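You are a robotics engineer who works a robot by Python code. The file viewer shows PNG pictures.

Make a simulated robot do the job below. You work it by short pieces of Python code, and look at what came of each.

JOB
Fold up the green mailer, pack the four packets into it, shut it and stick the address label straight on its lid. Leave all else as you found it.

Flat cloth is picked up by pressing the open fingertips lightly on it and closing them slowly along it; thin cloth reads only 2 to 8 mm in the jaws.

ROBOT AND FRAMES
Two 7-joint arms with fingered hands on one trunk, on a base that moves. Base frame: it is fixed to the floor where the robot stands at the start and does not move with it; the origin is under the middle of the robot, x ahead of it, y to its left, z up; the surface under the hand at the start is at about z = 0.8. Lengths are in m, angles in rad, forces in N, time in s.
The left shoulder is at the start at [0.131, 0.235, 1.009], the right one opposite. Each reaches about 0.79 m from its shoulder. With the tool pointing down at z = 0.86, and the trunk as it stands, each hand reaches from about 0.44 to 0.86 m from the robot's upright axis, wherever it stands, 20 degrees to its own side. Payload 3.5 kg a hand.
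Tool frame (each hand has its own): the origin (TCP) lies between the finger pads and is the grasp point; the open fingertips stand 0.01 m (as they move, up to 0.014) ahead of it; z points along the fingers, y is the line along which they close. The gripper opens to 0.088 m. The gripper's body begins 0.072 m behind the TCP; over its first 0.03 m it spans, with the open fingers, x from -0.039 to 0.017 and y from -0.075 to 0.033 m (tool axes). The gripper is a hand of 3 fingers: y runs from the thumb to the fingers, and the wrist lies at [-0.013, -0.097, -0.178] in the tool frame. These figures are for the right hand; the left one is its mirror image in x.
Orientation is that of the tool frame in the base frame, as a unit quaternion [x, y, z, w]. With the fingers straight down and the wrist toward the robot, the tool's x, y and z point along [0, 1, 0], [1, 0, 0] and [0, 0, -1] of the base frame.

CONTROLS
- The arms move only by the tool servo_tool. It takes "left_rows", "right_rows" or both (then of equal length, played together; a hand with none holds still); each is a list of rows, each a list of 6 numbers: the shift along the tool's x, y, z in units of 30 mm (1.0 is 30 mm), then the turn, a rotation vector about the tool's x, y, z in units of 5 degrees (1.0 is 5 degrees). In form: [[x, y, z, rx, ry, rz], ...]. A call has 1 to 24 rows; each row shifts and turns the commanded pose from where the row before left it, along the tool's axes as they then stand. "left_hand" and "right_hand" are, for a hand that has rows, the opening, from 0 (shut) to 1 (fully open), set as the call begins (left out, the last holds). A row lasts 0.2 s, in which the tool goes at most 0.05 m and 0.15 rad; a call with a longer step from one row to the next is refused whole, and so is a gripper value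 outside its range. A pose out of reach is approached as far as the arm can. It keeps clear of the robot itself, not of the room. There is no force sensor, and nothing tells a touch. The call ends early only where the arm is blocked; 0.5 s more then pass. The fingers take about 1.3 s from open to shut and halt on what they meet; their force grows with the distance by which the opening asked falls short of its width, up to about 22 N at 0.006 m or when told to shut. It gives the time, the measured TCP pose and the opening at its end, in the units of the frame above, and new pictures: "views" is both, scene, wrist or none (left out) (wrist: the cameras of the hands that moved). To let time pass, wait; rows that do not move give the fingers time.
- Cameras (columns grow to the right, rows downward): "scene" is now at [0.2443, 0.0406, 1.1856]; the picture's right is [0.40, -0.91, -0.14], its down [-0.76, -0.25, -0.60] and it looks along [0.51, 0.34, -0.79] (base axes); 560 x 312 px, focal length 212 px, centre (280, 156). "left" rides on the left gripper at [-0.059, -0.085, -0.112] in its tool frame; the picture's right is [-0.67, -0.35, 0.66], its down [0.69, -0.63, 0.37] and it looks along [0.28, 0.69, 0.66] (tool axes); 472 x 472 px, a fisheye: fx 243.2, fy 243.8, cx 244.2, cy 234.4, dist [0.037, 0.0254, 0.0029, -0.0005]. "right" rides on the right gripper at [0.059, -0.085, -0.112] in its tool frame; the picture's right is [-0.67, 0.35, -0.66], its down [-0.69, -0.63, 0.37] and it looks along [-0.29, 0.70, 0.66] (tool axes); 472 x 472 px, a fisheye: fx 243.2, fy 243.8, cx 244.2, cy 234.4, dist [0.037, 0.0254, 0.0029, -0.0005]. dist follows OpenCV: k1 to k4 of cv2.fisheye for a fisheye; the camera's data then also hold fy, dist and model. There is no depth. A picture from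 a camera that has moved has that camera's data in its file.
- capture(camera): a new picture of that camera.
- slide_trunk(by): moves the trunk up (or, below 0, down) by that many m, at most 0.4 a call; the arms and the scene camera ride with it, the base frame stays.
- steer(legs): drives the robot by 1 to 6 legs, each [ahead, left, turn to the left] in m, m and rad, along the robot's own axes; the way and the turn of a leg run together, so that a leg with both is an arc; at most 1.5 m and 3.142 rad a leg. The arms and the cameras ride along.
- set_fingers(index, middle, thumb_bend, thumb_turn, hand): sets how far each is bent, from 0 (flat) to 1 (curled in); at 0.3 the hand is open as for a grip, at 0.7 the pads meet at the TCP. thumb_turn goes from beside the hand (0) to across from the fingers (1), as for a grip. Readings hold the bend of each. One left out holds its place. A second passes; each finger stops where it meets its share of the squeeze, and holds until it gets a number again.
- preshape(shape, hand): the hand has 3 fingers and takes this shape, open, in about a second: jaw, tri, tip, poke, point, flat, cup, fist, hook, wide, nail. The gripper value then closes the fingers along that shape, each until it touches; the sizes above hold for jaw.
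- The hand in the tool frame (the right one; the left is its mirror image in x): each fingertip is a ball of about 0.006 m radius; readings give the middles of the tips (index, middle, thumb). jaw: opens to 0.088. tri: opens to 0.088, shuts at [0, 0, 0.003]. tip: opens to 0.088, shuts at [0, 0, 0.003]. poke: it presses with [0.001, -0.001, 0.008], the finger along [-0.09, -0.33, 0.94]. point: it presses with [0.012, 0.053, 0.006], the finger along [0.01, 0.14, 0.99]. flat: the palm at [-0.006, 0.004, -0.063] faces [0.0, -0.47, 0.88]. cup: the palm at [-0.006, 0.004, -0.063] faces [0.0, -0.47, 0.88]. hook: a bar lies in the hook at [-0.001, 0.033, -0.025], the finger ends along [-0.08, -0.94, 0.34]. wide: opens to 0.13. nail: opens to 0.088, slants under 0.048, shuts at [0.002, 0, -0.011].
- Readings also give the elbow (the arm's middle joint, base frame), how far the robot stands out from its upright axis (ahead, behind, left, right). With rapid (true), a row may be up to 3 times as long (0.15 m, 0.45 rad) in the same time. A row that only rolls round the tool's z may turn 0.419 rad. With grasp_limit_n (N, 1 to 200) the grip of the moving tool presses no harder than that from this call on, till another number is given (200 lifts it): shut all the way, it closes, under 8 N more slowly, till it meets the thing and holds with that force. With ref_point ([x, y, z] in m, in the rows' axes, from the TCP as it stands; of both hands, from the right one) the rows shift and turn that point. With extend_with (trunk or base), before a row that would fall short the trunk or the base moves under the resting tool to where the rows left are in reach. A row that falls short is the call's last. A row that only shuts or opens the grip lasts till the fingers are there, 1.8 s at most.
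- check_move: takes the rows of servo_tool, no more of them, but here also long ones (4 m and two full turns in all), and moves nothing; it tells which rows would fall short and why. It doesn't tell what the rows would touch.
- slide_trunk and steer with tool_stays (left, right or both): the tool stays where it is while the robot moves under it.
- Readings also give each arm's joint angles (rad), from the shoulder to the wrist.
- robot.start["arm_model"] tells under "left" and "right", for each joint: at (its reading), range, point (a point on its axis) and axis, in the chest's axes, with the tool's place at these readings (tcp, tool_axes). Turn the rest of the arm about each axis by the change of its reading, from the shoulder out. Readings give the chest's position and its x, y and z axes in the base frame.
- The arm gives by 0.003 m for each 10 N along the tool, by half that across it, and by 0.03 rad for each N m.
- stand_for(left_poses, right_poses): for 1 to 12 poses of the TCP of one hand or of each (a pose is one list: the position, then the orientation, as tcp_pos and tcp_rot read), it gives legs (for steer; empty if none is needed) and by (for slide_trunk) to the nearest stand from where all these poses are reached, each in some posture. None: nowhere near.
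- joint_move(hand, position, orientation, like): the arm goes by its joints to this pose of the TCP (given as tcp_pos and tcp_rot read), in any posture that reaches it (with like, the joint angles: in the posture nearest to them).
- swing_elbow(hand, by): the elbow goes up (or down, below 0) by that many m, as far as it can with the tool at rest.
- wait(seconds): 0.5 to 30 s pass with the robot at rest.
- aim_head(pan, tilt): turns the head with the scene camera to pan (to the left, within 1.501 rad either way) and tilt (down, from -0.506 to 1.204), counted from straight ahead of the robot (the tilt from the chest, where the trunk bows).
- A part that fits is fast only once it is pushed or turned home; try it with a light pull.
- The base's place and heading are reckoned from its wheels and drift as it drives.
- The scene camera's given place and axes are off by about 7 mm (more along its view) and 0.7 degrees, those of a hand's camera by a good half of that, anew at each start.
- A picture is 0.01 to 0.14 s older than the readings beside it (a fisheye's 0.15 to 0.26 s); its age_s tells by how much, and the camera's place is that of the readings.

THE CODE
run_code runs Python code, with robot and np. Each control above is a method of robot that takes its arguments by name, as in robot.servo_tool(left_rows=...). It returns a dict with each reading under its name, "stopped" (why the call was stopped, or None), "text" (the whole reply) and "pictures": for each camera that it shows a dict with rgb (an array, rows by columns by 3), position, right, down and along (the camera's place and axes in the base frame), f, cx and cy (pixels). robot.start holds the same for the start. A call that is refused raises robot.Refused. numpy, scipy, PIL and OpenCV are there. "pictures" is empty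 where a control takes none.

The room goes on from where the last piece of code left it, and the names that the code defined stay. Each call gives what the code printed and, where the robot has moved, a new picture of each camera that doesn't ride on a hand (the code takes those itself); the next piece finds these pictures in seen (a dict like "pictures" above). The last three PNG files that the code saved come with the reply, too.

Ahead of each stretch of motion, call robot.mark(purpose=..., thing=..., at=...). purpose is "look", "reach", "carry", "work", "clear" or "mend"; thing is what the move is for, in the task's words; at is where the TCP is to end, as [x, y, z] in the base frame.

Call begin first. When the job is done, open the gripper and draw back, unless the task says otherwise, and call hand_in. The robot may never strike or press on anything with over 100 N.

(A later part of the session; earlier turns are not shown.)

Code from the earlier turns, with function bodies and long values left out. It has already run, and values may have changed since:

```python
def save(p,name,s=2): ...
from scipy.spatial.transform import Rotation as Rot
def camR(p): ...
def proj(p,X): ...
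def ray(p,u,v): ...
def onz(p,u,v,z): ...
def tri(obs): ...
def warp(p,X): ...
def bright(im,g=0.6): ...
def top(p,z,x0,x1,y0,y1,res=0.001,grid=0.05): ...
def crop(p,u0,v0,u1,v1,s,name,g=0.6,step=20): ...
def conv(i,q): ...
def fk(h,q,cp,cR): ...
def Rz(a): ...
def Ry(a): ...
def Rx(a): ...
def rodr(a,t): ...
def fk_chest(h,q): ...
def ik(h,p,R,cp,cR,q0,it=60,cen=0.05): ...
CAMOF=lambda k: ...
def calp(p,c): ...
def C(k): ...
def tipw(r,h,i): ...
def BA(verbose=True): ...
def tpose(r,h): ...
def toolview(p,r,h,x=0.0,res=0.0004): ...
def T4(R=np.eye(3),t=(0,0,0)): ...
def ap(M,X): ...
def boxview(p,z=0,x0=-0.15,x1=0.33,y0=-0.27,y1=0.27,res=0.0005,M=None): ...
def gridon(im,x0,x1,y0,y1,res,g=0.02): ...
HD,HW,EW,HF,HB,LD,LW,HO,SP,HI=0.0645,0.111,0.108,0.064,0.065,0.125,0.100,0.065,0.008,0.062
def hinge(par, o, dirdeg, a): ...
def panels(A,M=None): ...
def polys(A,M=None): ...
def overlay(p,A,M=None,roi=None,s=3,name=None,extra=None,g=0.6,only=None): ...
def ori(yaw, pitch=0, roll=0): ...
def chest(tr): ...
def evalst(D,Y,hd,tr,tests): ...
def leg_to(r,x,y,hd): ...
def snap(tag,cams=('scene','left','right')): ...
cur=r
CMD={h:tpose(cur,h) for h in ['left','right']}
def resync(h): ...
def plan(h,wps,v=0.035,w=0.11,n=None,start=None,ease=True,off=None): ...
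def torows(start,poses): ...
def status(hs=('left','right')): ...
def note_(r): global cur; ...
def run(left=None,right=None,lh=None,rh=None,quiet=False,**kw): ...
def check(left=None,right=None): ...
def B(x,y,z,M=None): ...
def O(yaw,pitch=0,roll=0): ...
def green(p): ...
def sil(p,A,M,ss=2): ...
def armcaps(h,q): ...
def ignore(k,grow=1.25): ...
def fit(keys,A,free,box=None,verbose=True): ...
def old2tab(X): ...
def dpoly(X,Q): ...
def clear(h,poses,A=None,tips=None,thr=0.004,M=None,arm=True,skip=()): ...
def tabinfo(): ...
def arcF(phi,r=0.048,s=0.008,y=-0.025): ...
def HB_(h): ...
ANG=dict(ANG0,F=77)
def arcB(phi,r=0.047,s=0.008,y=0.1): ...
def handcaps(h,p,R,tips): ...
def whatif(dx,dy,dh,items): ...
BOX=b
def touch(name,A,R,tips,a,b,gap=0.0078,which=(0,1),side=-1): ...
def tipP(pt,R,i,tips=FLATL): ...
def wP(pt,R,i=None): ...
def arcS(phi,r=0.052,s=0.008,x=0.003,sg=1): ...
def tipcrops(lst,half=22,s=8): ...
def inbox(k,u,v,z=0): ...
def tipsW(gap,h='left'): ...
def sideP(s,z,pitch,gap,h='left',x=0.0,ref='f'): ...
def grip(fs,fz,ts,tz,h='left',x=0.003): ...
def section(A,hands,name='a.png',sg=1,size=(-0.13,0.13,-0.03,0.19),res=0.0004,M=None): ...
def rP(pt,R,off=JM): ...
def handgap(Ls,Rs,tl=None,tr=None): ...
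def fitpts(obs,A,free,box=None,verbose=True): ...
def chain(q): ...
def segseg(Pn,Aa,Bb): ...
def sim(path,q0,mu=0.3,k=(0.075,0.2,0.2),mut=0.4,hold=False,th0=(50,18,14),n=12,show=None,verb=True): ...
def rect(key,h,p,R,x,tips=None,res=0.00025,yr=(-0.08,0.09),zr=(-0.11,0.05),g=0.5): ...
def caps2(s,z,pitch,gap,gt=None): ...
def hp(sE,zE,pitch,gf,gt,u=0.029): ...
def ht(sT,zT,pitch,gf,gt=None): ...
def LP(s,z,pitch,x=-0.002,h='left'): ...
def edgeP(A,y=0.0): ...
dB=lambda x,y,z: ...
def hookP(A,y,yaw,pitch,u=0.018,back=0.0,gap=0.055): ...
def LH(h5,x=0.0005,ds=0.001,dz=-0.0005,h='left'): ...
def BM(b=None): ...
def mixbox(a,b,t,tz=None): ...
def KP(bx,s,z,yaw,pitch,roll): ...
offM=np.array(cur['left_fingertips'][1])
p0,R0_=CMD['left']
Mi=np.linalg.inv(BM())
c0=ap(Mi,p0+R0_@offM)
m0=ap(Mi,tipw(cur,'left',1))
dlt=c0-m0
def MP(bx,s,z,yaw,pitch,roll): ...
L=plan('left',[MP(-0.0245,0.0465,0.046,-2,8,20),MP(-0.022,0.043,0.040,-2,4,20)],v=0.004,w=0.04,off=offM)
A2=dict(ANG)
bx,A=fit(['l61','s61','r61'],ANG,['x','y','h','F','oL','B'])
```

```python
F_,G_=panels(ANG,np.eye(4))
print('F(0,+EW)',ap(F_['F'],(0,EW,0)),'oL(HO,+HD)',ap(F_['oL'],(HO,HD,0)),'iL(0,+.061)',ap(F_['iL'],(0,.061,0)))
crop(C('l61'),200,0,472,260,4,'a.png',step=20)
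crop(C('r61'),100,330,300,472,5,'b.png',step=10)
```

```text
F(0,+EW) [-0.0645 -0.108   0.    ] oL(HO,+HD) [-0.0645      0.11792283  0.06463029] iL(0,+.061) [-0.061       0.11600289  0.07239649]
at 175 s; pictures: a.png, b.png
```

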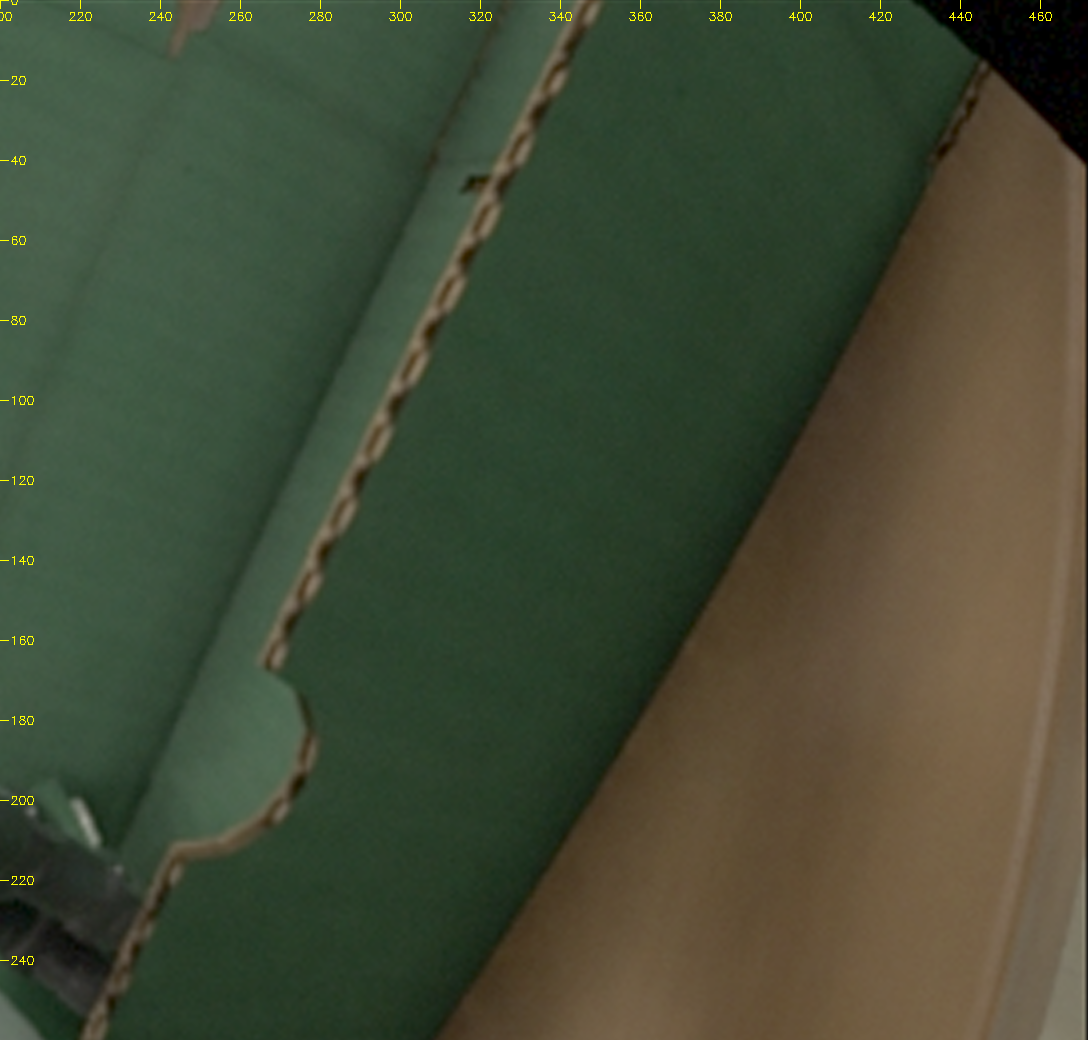

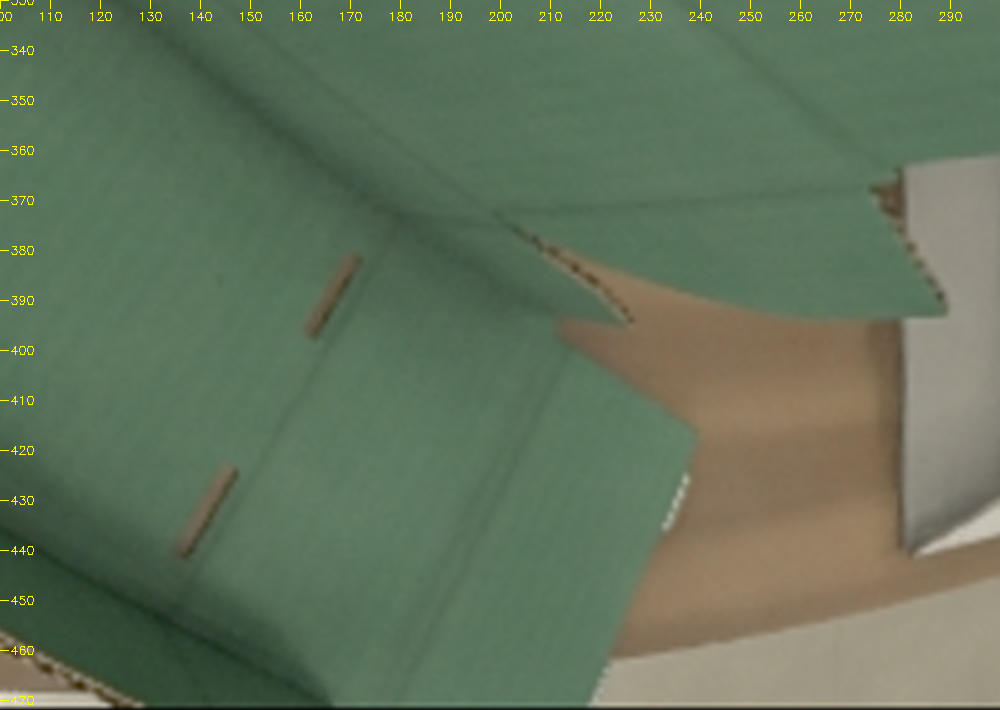

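```python
obs=[('l61','F',(0,-0.110,-0.002),(263.5,323)),('l61','F',(0.064,-0.110,-0.002),(188,337)),('l61','F',(0,0.108,-0.002),(433,42)),
('l61','oL',(0.065,0.0645,-0.002),(181,329.5)),('l61','iL',(0,0.061,-0.001),(173,322)),
('l61','iL',(0.064,-0.045,-0.001),(219.5,200)),('l61','iL',(0.064,-0.023,-0.001),(225,211)),
('r61','base',(0.034,-0.1043,-0.001),(166.5,389)),('r61','base',(-0.034,-0.1043,-0.001),(141.5,432.5)),
('r61','iL',(0.064,-0.045,-0.002),(76.5,299.5)),('r61','iL',(0.064,-0.023,-0.002),(65,311.5)),('r61','iL',(0.064,0.045,-0.002),(22.5,358)),('r61','iL',(0.062,-0.059,-0.002),(83.5,290)),('r61','iL',(0,-0.061,-0.001),(61,246))]
bx,A=fitpts(obs,dict(ANG,iL=110),['x','y','h','F','oL','sL','iL'])
bx2,A2=fitpts(obs[:7],dict(A),['x','y','F','oL','sL','iL'],box=bx)
overlay(C('l61'),A,BM(bx),roi=(150,170,300,360),s=5,name='a.png')
overlay(C('r61'),A,BM(bx),roi=(0,140,300,472),s=3,name='b.png')
Mi=np.linalg.inv(BM(bx)); print([(ap(Mi,tipw(cur,'left',i))*1000).round(1) for i in range(3)])
```

```text
{'x': 0.3093, 'y': 0.4361, 'h': -12.3, 'F': 82.5, 'oL': 84.3, 'sL': 46.0, 'iL': 94.0} res [1.6 0.6 2.1 1.8 1.2 1.  1.6 2.  2.2 1.8 0.3 0.4 1.9 2.3]
{'x': 0.3102, 'y': 0.4356, 'F': 81.4, 'oL': 84.3, 'sL': 47.7, 'iL': 92.5} res [0.2 1.1 0.6 0.3 2.9 0.4 0.7]
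[array([-28.8,  52.6,  33.5]), array([-26.5,  66.1,  39.1]), array([-84.3,  59.3,  31.9])]
at 175 s; pictures: a.png, b.png
```

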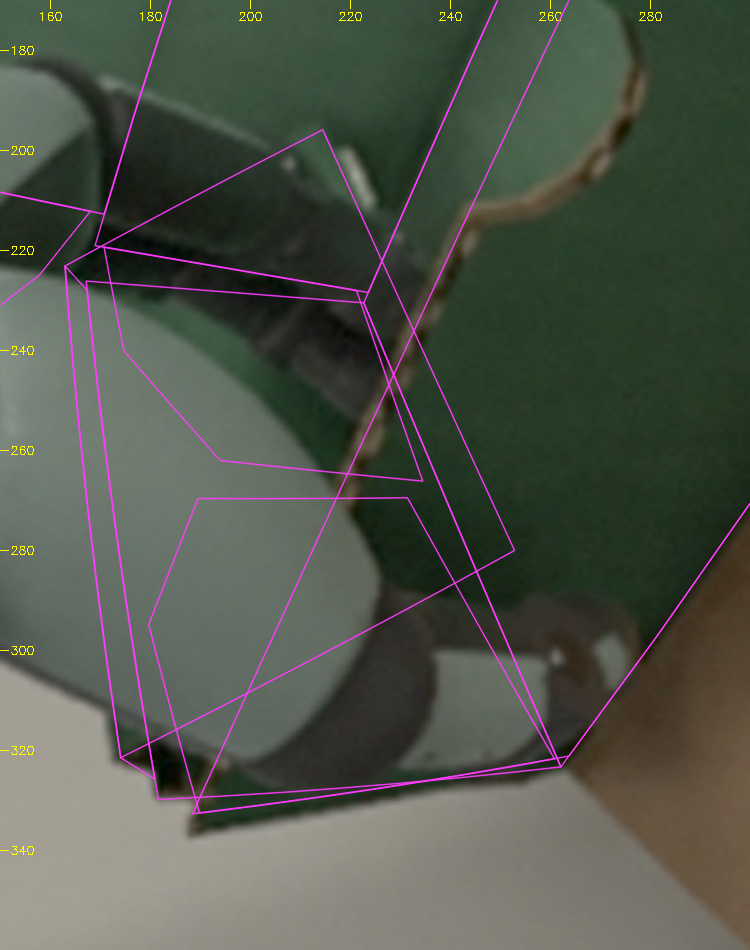

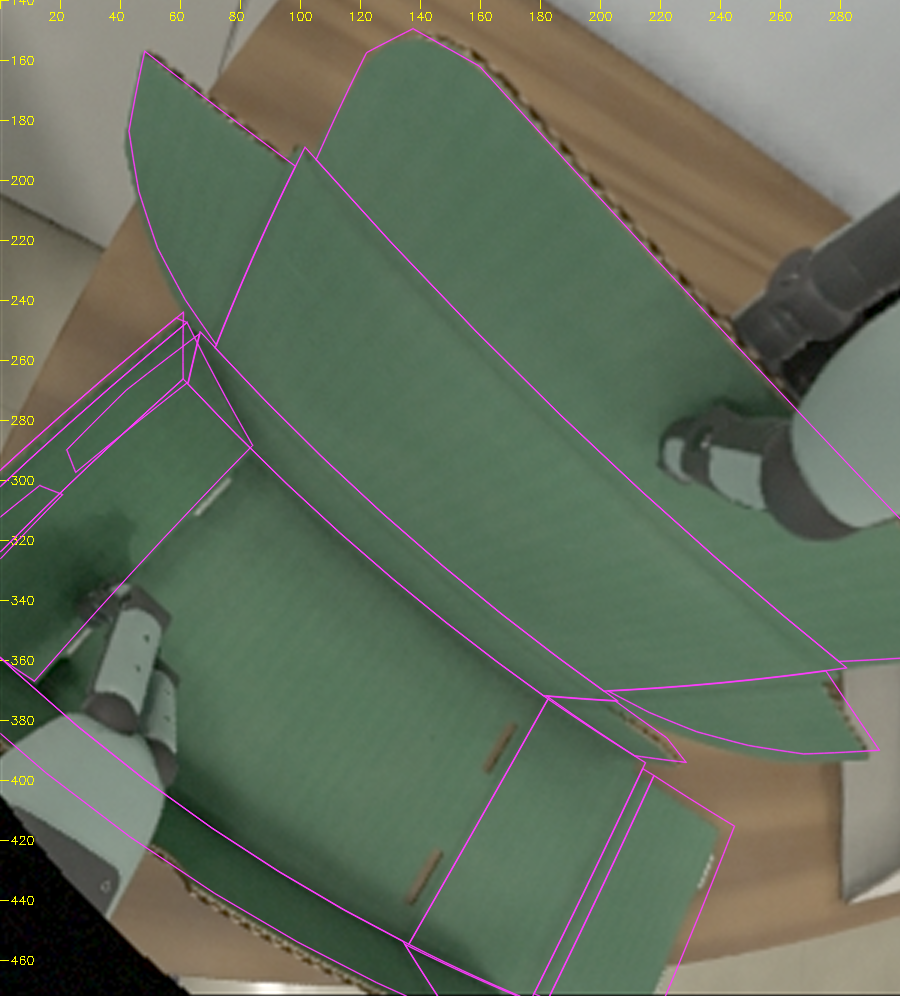

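```python
BOX.update(x=0.3097,y=0.4359,h=-12.3); ANG.update(F=82,oL=84.3,sL=46,iL=94)
Mi=np.linalg.inv(BM()); offM=np.array(cur['left_fingertips'][1]); p0,R0_=CMD['left']
c0=ap(Mi,p0+R0_@offM); m0=ap(Mi,tipw(cur,'left',1)); print(c0,m0)
dlt=np.array([0.003,0.0005,-0.001])
tipsO=[cur['left_fingertips'][0],cur['left_fingertips'][1],[-0.0005,-0.034,0.002]]
L=plan('left',[MP(-0.028,0.0435,0.040,-28,5,10),MP(-0.029,0.0425,0.041,-53,6,2)],v=0.02,w=0.09,off=offM)
clear('left',L,ANG,tips=tipsO,thr=0.008)
for l in (L[len(L)//2],L[-1]): print([ ((ap(Mi,l[0]+l[1]@np.array(t))-dlt)*1000).round(1) for t in tipsO+[[-0.0005,-0.026,0.002],[0.009,-0.002,0.002]]])
check(L,None)
```

```text
[-0.0231913   0.06715229  0.03859507] [-0.02703009  0.06619093  0.03911837]
left n 13 joint margin 0.47 ikerr 0.0000 {'iL/tip1': (np.float64(1.9), 8), 'iL/tip0': (np.float64(6.0), 12)}
[array([-36.8,  56.1,  36.9]), array([-28. ,  67.5,  40. ]), array([-96.7,  95.9,  32.4]), array([-89.8,  92. ,  33.1]), array([-64.5,  88.3,  36.7])]
[array([-41.9,  61.4,  39.8]), array([-29. ,  68.5,  41. ]), array([-80.7, 121.8,  33.2]), array([-76. , 115.5,  34.1]), array([-54.1, 102. ,  36.9])]
left every row is in reach
left fingertips at the last pose, as now bent (base frame): [[0.282, 0.506, 0.842], [0.296, 0.51, 0.842], [0.263, 0.557, 0.837]]
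at 175 s; pictures: scene
```

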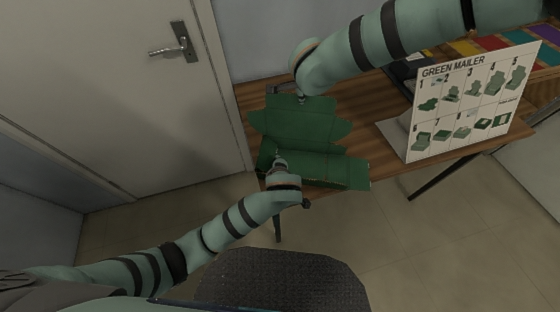

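```python
robot.mark(purpose='work',thing='left inner wall of the mailer',at=[float(x) for x in L[-1][0]])
note_(robot.set_fingers(thumb_bend=0.47,hand='left'))
print(cur['left_fingertips'],cur['left_bend'])
run(left=L+[L[-1]])
print(cur['left_fingertips'])
snap('62')
overlay(C('s62'),ANG,roi=(230,120,330,210),s=8,name='a.png')
overlay(C('r62'),ANG,roi=(0,230,120,430),s=5,name='b.png')
overlay(C('l62'),ANG,roi=(100,100,400,400),s=3,name='c.png',extra=[tipw(cur,'left',i) for i in range(3)])
```

```text
[[-0.0056, 0.0379, 0.0028], [0.009, 0.0401, 0.0023], [0.0005, -0.0313, 0.0022]] [0.41, 0.39, 0.47, 1.0]
left tcp(box) [-60.5  95.3  39.2] err mm [-3.2 -0.4  1.4] deg [-0.3 -0.5 -0.1] w 0.0556 bend [0.41, 0.38, 0.47, 1.0] 
   tips(box) [[-42.2, 61.6, 40.5], [-28.5, 68.2, 40.9], [-78.5, 120.4, 33.4]]
[[-0.0056, 0.0379, 0.0028], [0.0093, 0.0408, 0.0034], [0.0005, -0.0313, 0.0022]]
at 179 s; pictures: scene, a.png, b.png, c.png
```

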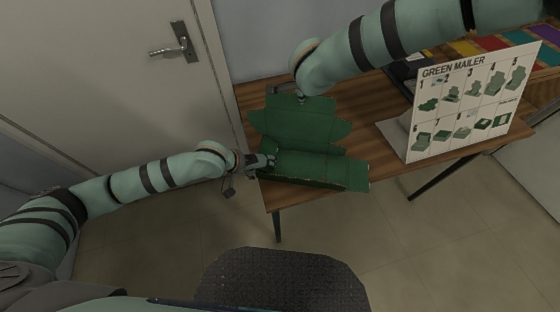

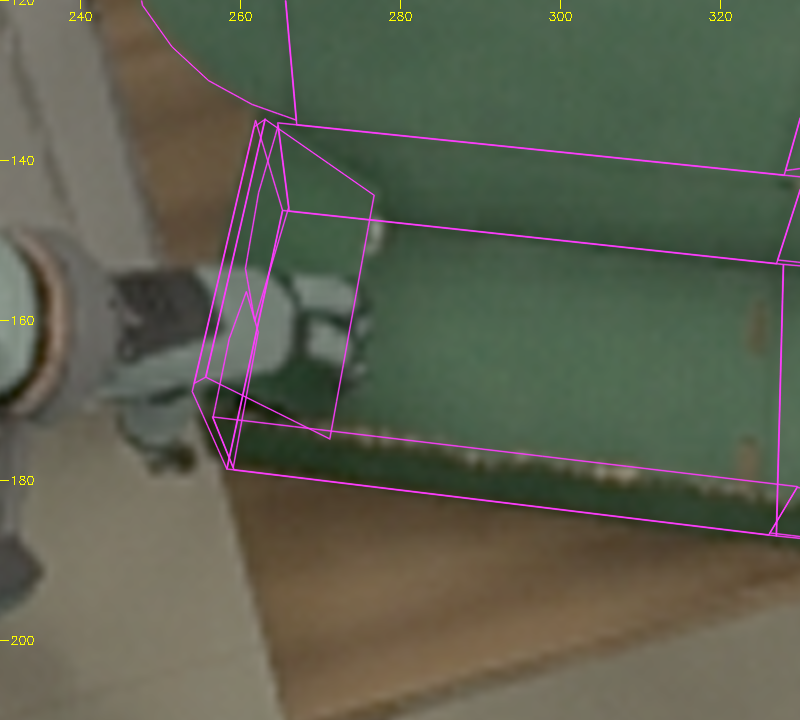

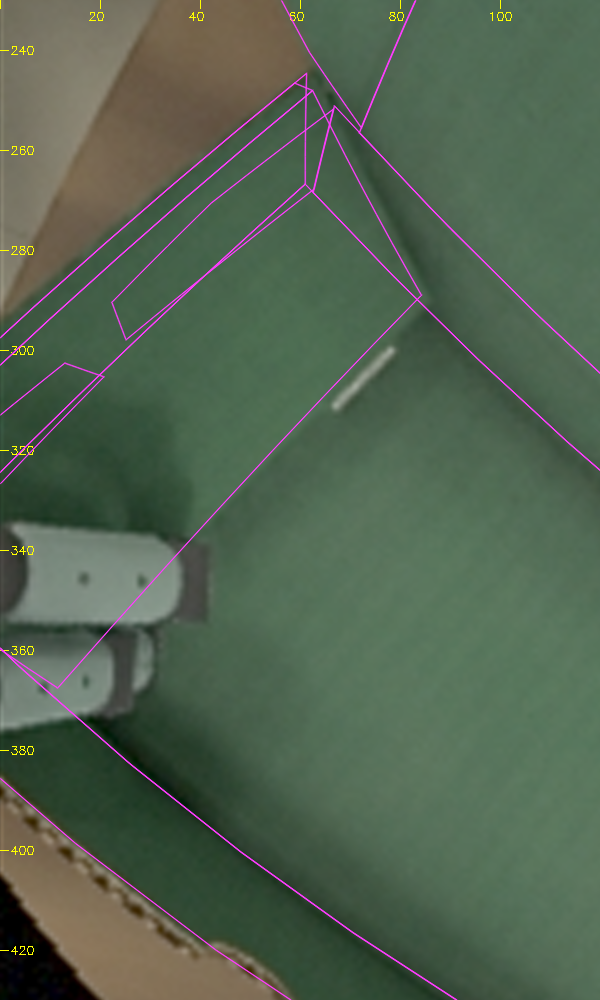

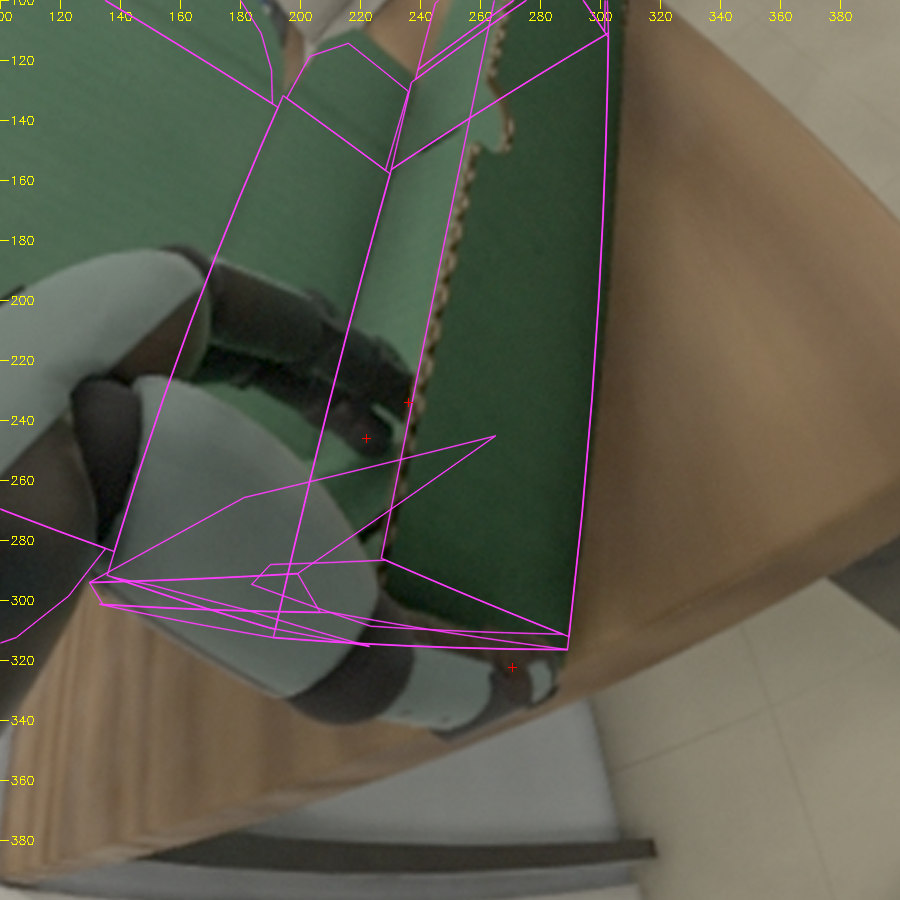

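```python
bx,A=fit(['l62','s62','r62'],ANG,['x','y','h','F','oL','B'])
crop(C('l62'),180,240,330,360,7,'a.png',step=10,g=0.45)
crop(C('r62'),0,230,260,472,4,'b.png',step=10)
crop(C('l62'),170,20,370,180,5,'c.png',step=10)
```

```text
{'x': 0.3077, 'y': 0.4393, 'h': -14.4, 'F': 84.0, 'oL': 85.8, 'B': 89.7} sens [ 7.05  4.41 12.87  3.31  2.56 15.14]
at 179 s; pictures: a.png, b.png, c.png
```

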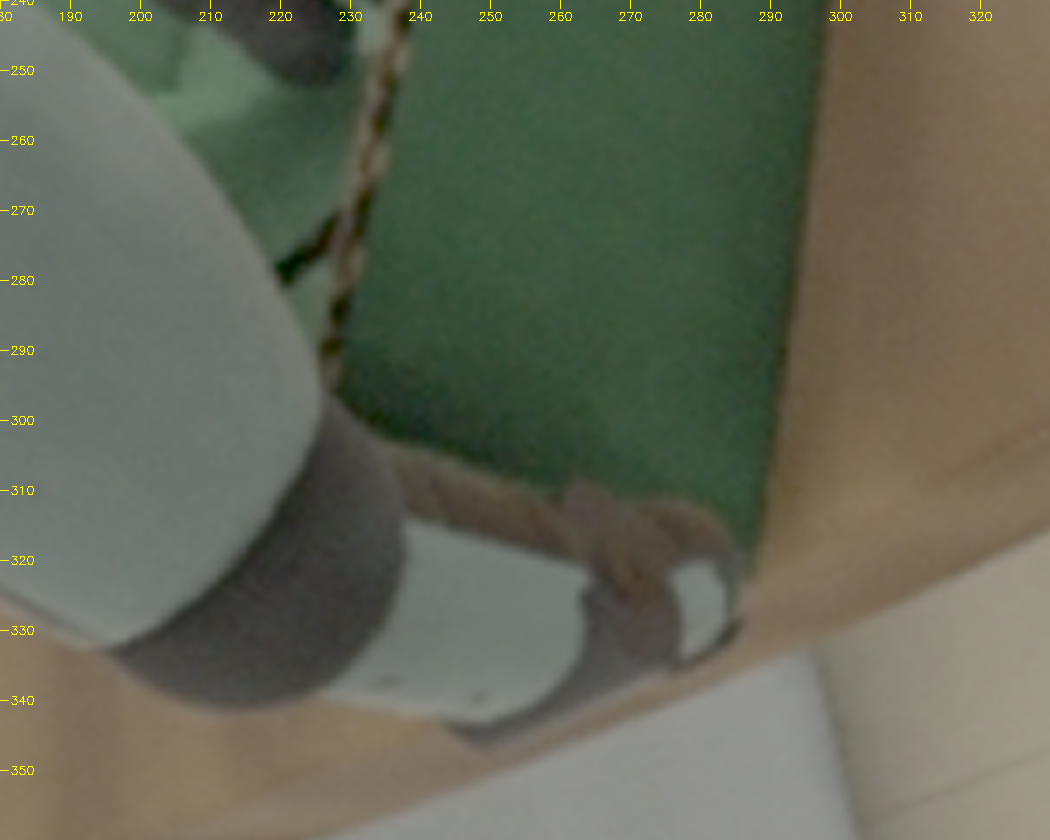

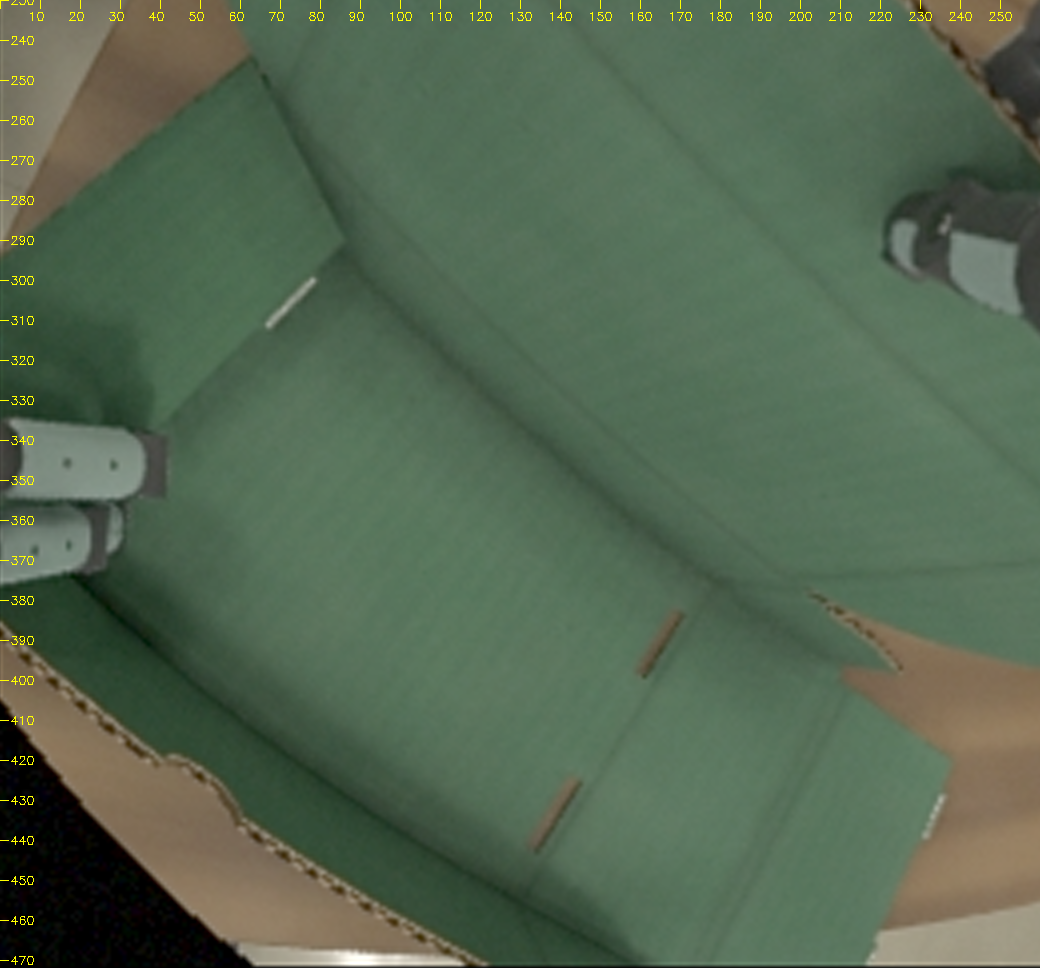

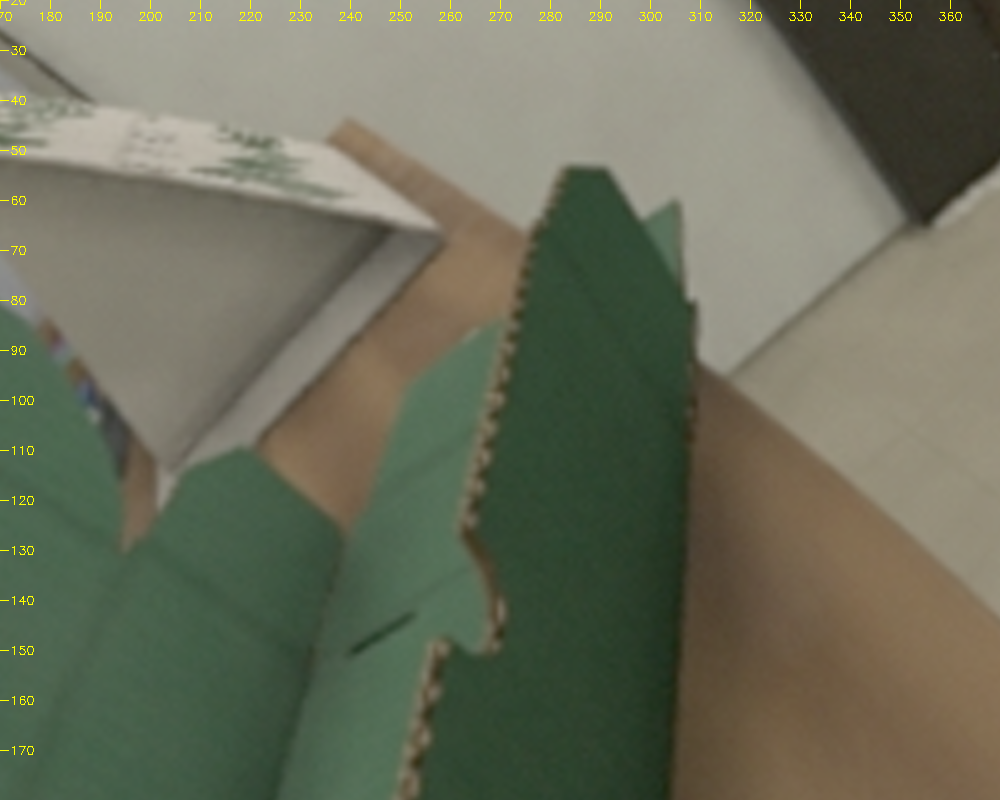

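```python
obs=[('l62','F',(0,-0.110,-0.002),(287.5,323)),('l62','F',(0,0.108,-0.002),(308,108)),('l62','base',(0.034,-0.1043,-0.001),(246.5,147)),
('r62','base',(0.034,-0.1043,-0.001),(165,391)),('r62','base',(-0.034,-0.1043,-0.001),(139,434)),
('r62','iL',(0.064,-0.045,-0.002),(78.5,300)),('r62','iL',(0.064,-0.023,-0.002),(66.5,311.5)),('r62','iL',(0.062,-0.059,-0.002),(86,290)),('r62','iL',(0,-0.061,-0.001),(62,244.5)),
('l62','F',(0.064,-0.014,-0.001),(257.5,149)),('l62','F',(0.064,0.014,-0.001),(263.5,126)),('r62','F',(0.064,-0.014,-0.001),(39,420.5)),('r62','F',(0.064,0.014,-0.001),(60,435))]
bx2,A2=fitpts(obs,A,['x','y','h','F','oL','sL','iL'],box=bx)
for b in (bx,bx2):
    Mi=np.linalg.inv(BM(b)); print([(ap(Mi,tipw(cur,'left',i))*1000).round(1) for i in range(3)])
overlay(C('l62'),A2,BM(bx2),roi=(150,100,350,360),s=4,name='a.png')
```

```text
{'x': 0.3087, 'y': 0.439, 'h': -14.4, 'F': 81.0, 'oL': 79.0, 'sL': 82.4, 'iL': 54.8} res [0.6 4.1 2.8 0.9 0.4 1.6 0.8 0.9 0.9 2.7 1.3 2.  4. ]
[array([-41.6,  57.2,  40.5]), array([-28.2,  64.3,  40.9]), array([-80. , 114.6,  33.4])]
[array([-42.7,  57.2,  40.5]), array([-29.3,  64.3,  40.9]), array([-81.2, 114.6,  33.4])]
at 179 s; pictures: a.png
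```

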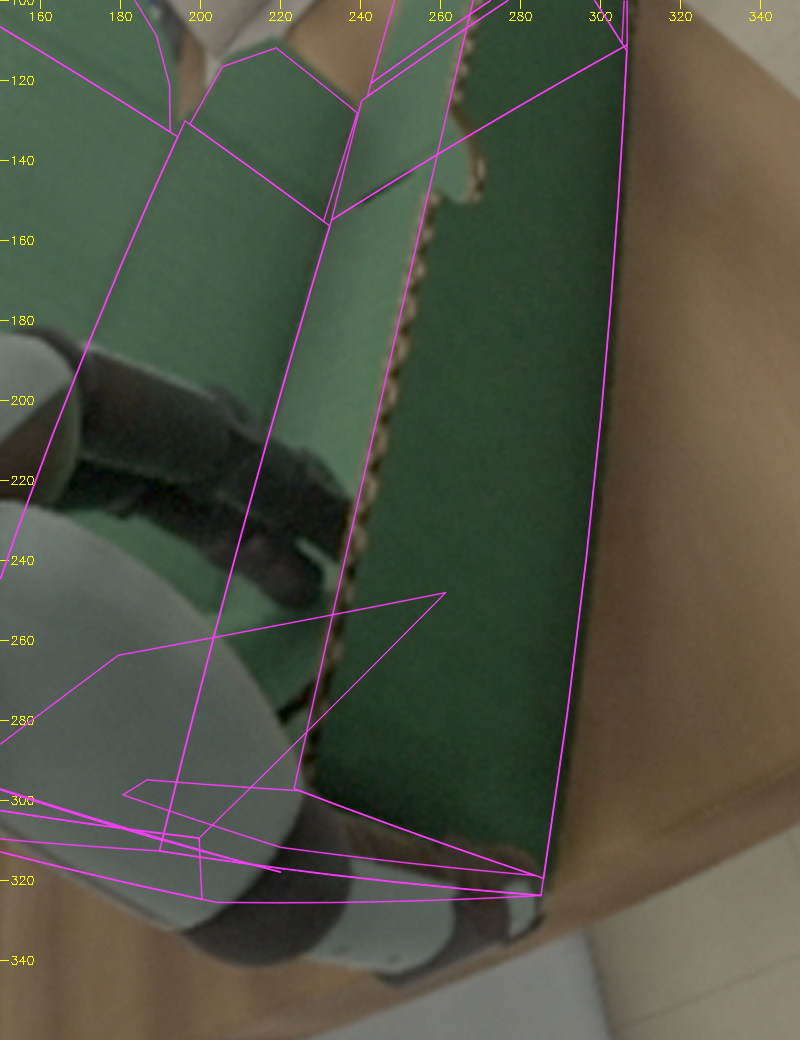

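```python
BOX.update(x=0.3082,y=0.4391,h=-14.4); ANG.update(F=82.5,oL=84.5,sL=46,iL=92)
offM=np.array(cur['left_fingertips'][1]); p0,R0_=CMD['left']; c=p0+R0_@offM
L=plan('left',[(c+dB(0,0.001,0),Rz(-3.5)@R0_)],n=2,off=offM)
robot.mark(purpose='work',thing='left inner wall of the mailer',at=[float(x) for x in L[-1][0]])
run(left=L)
note_(robot.set_fingers(middle=0.6,thumb_bend=0.52,hand='left'))
status(); print(cur['left_fingertips'])
snap('63')
overlay(C('s63'),ANG,roi=(230,120,330,210),s=8,name='a.png')
overlay(C('r63'),ANG,roi=(0,230,120,430),s=5,name='b.png')
overlay(C('l63'),ANG,roi=(100,100,400,400),s=3,name='c.png',extra=[tipw(cur,'left',i) for i in range(3)])
```

```text
left tcp(box) [-59.   94.8  38.3] err mm [-2.2  1.1  0.5] deg [-0.  -0.4  0.2] w 0.0556 bend [0.41, 0.38, 0.47, 1.0] 
   tips(box) [[-41.4, 60.7, 39.4], [-27.6, 67.0, 39.8], [-76.5, 120.3, 32.7]]
left tcp(box) [-59.2  95.1  38.2] err mm [-2.4  1.3  0.4] deg [-0.  -0.4  0.2] w 0.0497 bend [0.41, 0.47, 0.5, 1.0] 
   tips(box) [[-41.6, 60.9, 39.3], [-34.2, 74.6, 39.2], [-74.9, 115.4, 32.2]]
right tcp(box) [ 76.6  -1.1 226.3] err mm [-1.2 -0.8  1.9] deg [ 0.1 -0.2  0.2] w 0.0004 bend [0.71, 0.71, 0.68, 1.0] 
   tips(box) [[78.7, 4.0, 222.8], [80.2, -12.5, 223.1], [69.7, -2.1, 224.2]]
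[[-0.0056, 0.0379, 0.0028], [0.0083, 0.0311, 0.0028], [-0.0011, -0.0262, 0.0031]]
at 181 s; pictures: scene, a.png, b.png, c.png
```

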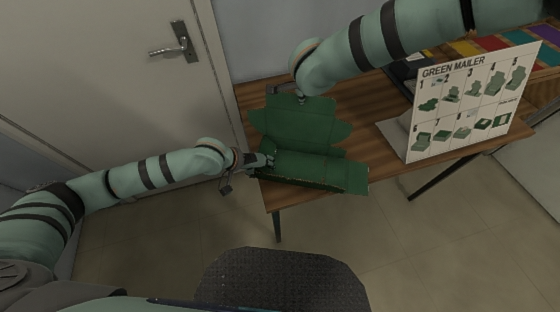

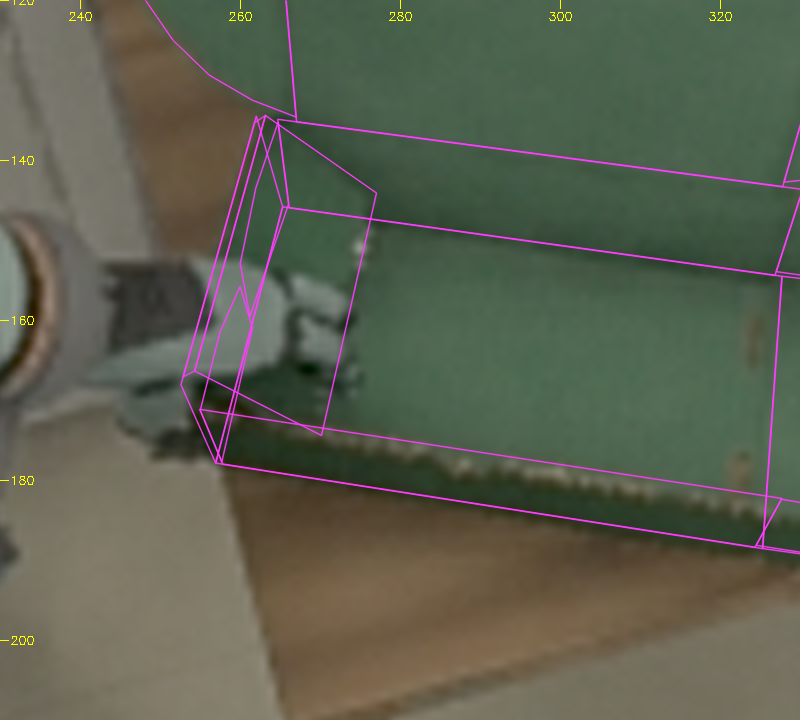

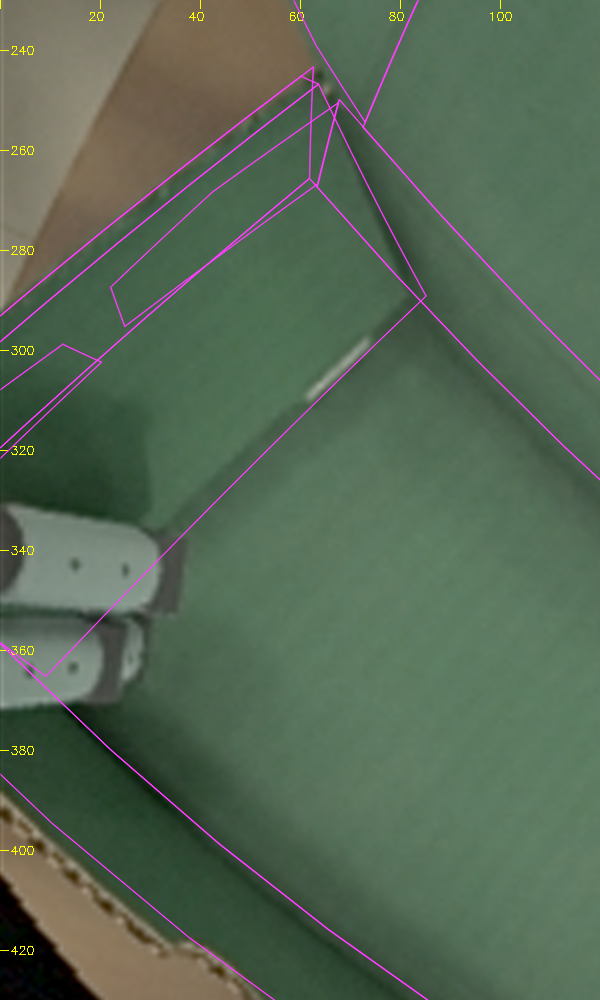

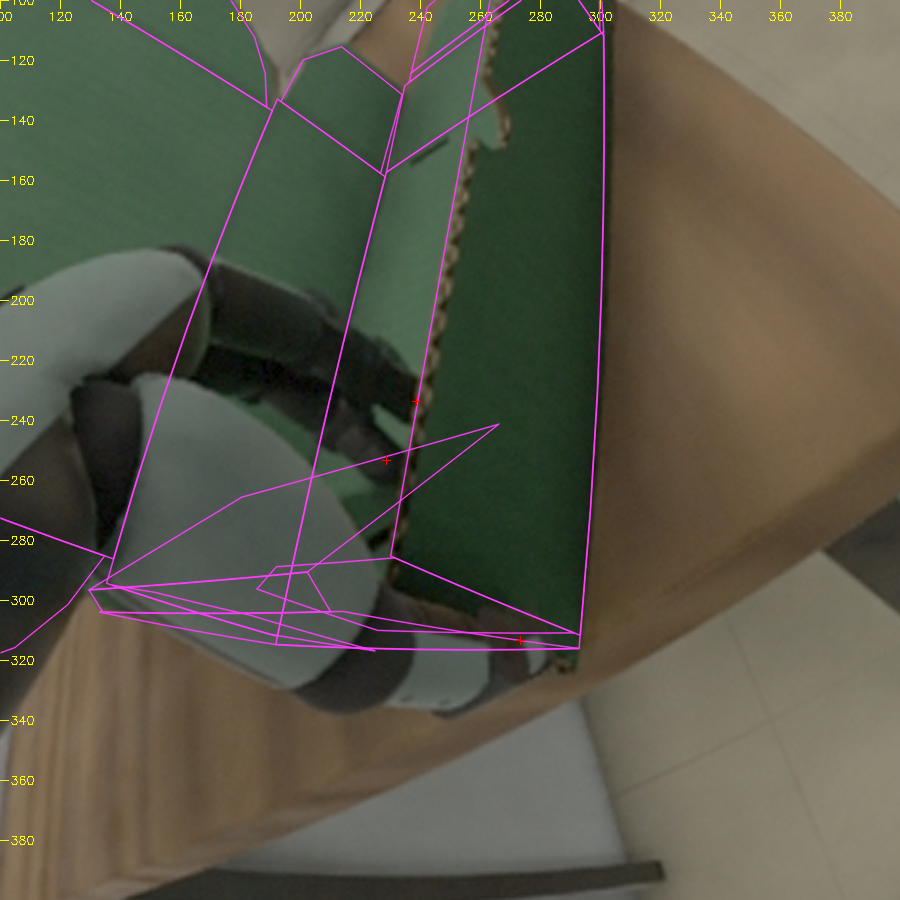

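```python
note_(robot.wait(1.0)); status(['left']); print(cur['left_fingertips'])
snap('64')
bx,A=fit(['l64','s64','r64'],ANG,['x','y','h','F','oL','B'])
crop(C('l64'),180,230,330,350,7,'a.png',step=10,g=0.45)
crop(C('r64'),0,230,200,472,5,'b.png',step=10)
crop(C('s64'),235,125,295,190,14,'c.png',step=10)
```

```text
Traceback (most recent call last):
  File "code137", line 1, in <module>
    note_(robot.wait(1.0)); status(['left']); print(cur['left_fingertips'])
          ~~~~~~~~~~^^^^^
TypeError: Robot.__getattr__.<locals>.call() takes 0 positional arguments but 1 was given
at 181 s; pictures: none, as the robot has not moved
```

```python
note_(robot.wait(seconds=1.0)); status(['left']); print(cur['left_fingertips'])
snap('64')
bx,A=fit(['l64','s64','r64'],ANG,['x','y','h','F','oL','B'])
crop(C('l64'),180,230,330,350,7,'a.png',step=10,g=0.45)
crop(C('r64'),0,230,200,472,5,'b.png',step=10)
crop(C('s64'),235,125,295,190,14,'c.png',step=10)
```

```text
left tcp(box) [-59.3  95.   38.3] err mm [-2.4  1.3  0.5] deg [-0.  -0.4  0.2] w 0.049 bend [0.41, 0.47, 0.5, 1.0] 
   tips(box) [[-41.7, 60.9, 39.4], [-34.3, 74.5, 39.3], [-74.3, 114.1, 32.8]]
[[-0.0056, 0.0379, 0.0028], [0.0083, 0.0311, 0.0028], [-0.0012, -0.0247, 0.0028]]
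{'x': 0.3081, 'y': 0.4424, 'h': -15.6, 'F': 81.6, 'oL': 88.2, 'B': 89.5} sens [ 7.63  4.6  12.67  3.6   2.45 14.73]
at 182 s; pictures: scene, a.png, b.png, c.png
```

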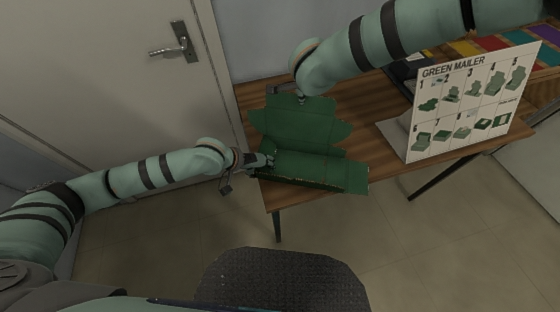

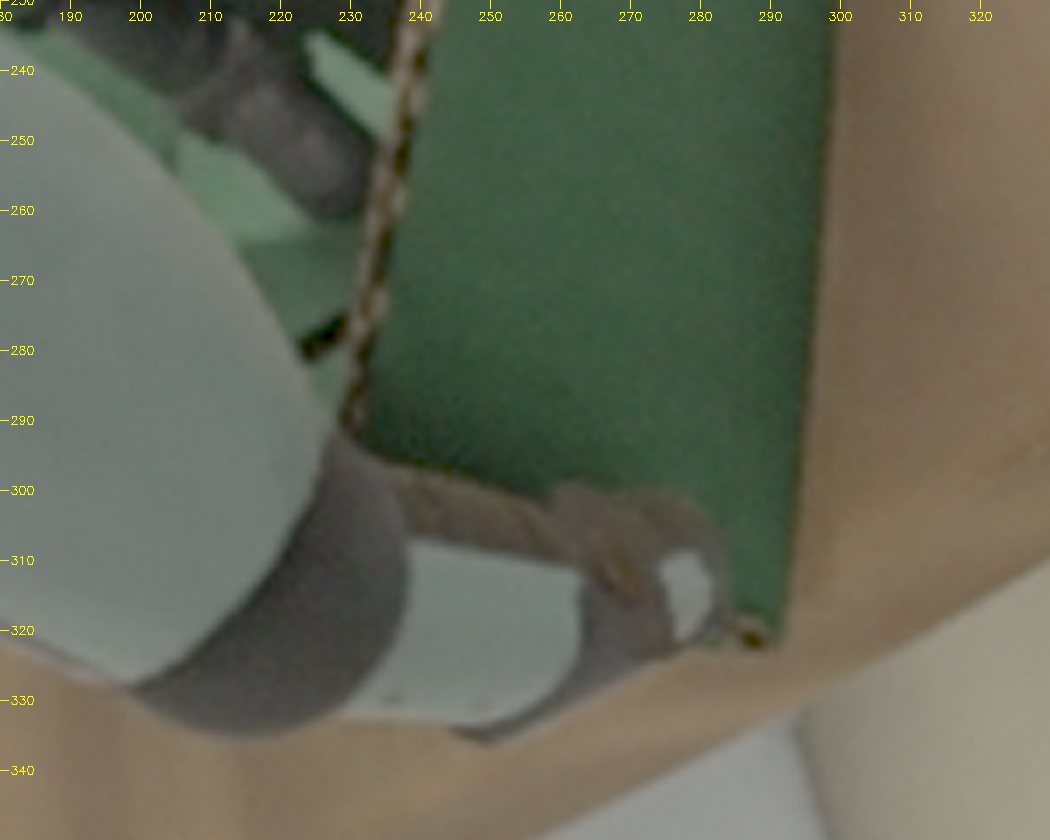

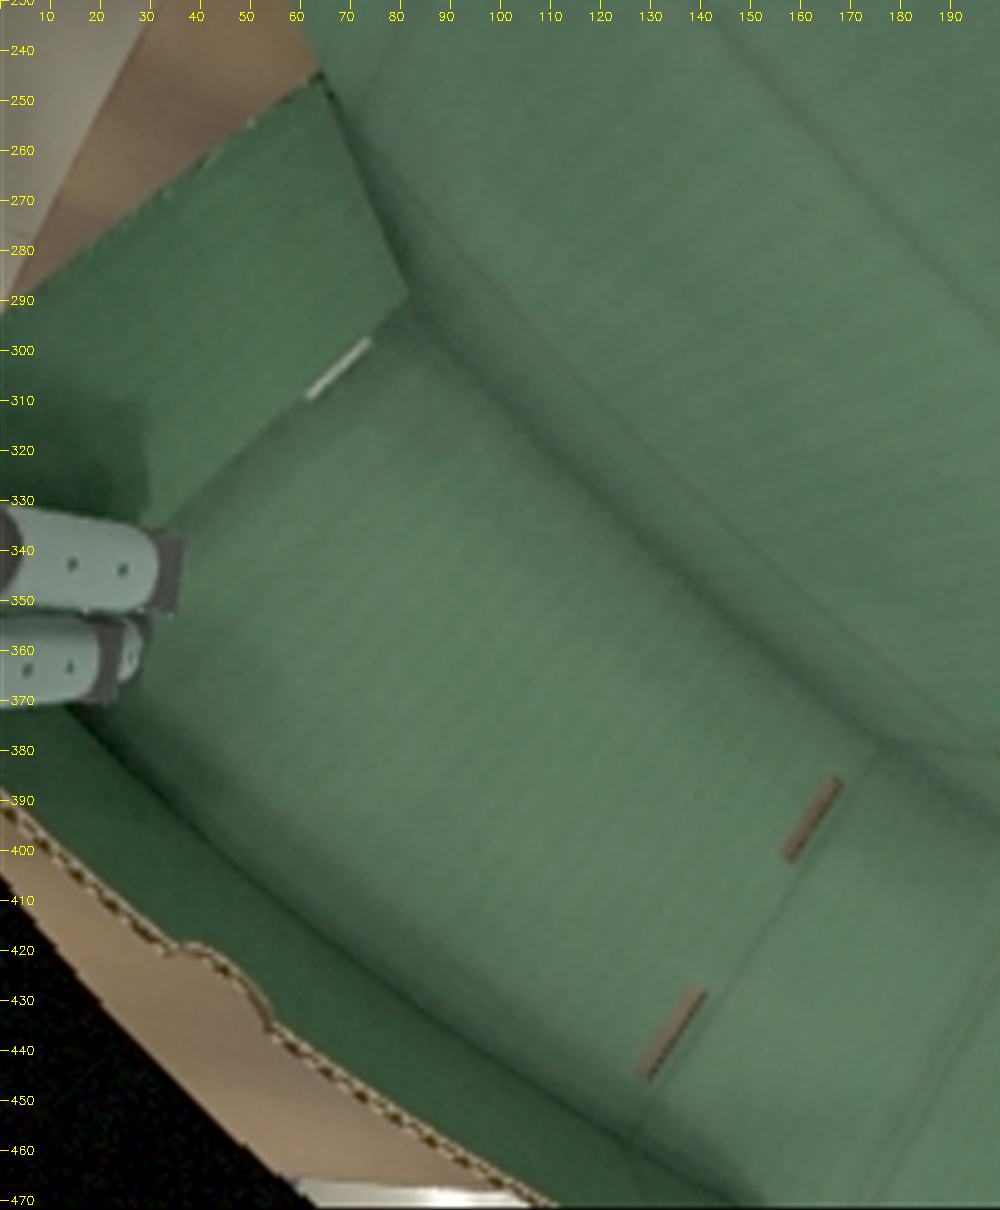

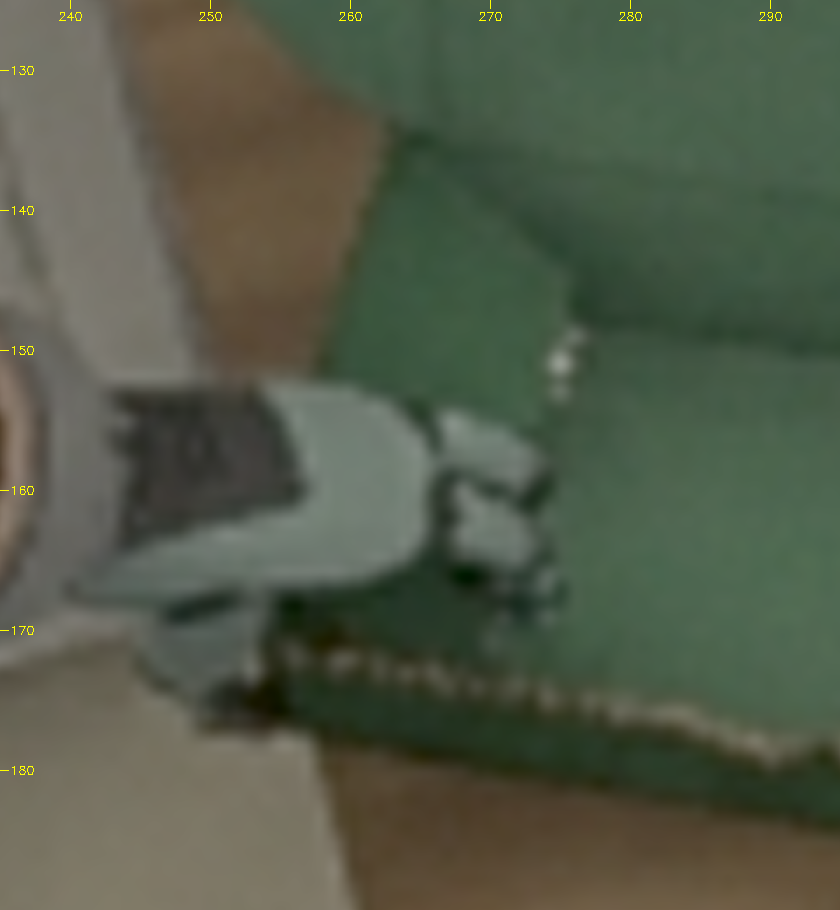

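```python
obs=[('l64','F',(0,-0.110,-0.002),(291.5,321)),('l64','F',(0,0.108,-0.002),(305,110)),
('r64','base',(0.034,-0.1043,-0.001),(162.5,393.5)),('r64','base',(-0.034,-0.1043,-0.001),(134.5,436.5)),
('r64','iL',(0.064,-0.045,-0.002),(74,298)),('r64','iL',(0.064,-0.023,-0.002),(61.5,309.5)),('r64','iL',(0.062,-0.059,-0.002),(82,289)),('r64','iL',(0,-0.061,-0.001),(64,244)),
('l64','F',(0.064,-0.014,-0.001),(256,148)),('l64','F',(0.064,0.014,-0.001),(262,125)),('r64','F',(0.064,-0.014,-0.001),(34,419.5)),('r64','F',(0.064,0.014,-0.001),(54.5,435))]
bx2,A2=fitpts(obs,A,['x','y','h','F','oL','iL'],box=bx)
for b in (bx,bx2):
    Mi=np.linalg.inv(BM(b)); print([(ap(Mi,tipw(cur,'left',i))*1000).round(1) for i in range(3)])
overlay(C('l64'),A2,BM(bx2),roi=(150,100,350,360),s=4,name='a.png')
overlay(C('r64'),A2,BM(bx2),roi=(0,140,300,472),s=3,name='b.png')
```

```text
{'x': 0.3068, 'y': 0.4422, 'h': -15.8, 'F': 82.8, 'oL': 84.2, 'iL': 96.1} res [2.6 1.7 0.5 0.2 1.9 0.4 1.6 1.6 1.6 1.8 2.5 3.6]
[array([-42. ,  56.8,  39.4]), array([-35. ,  70.6,  39.3]), array([-75.7, 109.3,  32.8])]
[array([-41.1,  57.3,  39.4]), array([-34.1,  71.1,  39.3]), array([-75. , 109.7,  32.8])]
at 182 s; pictures: a.png, b.png
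```

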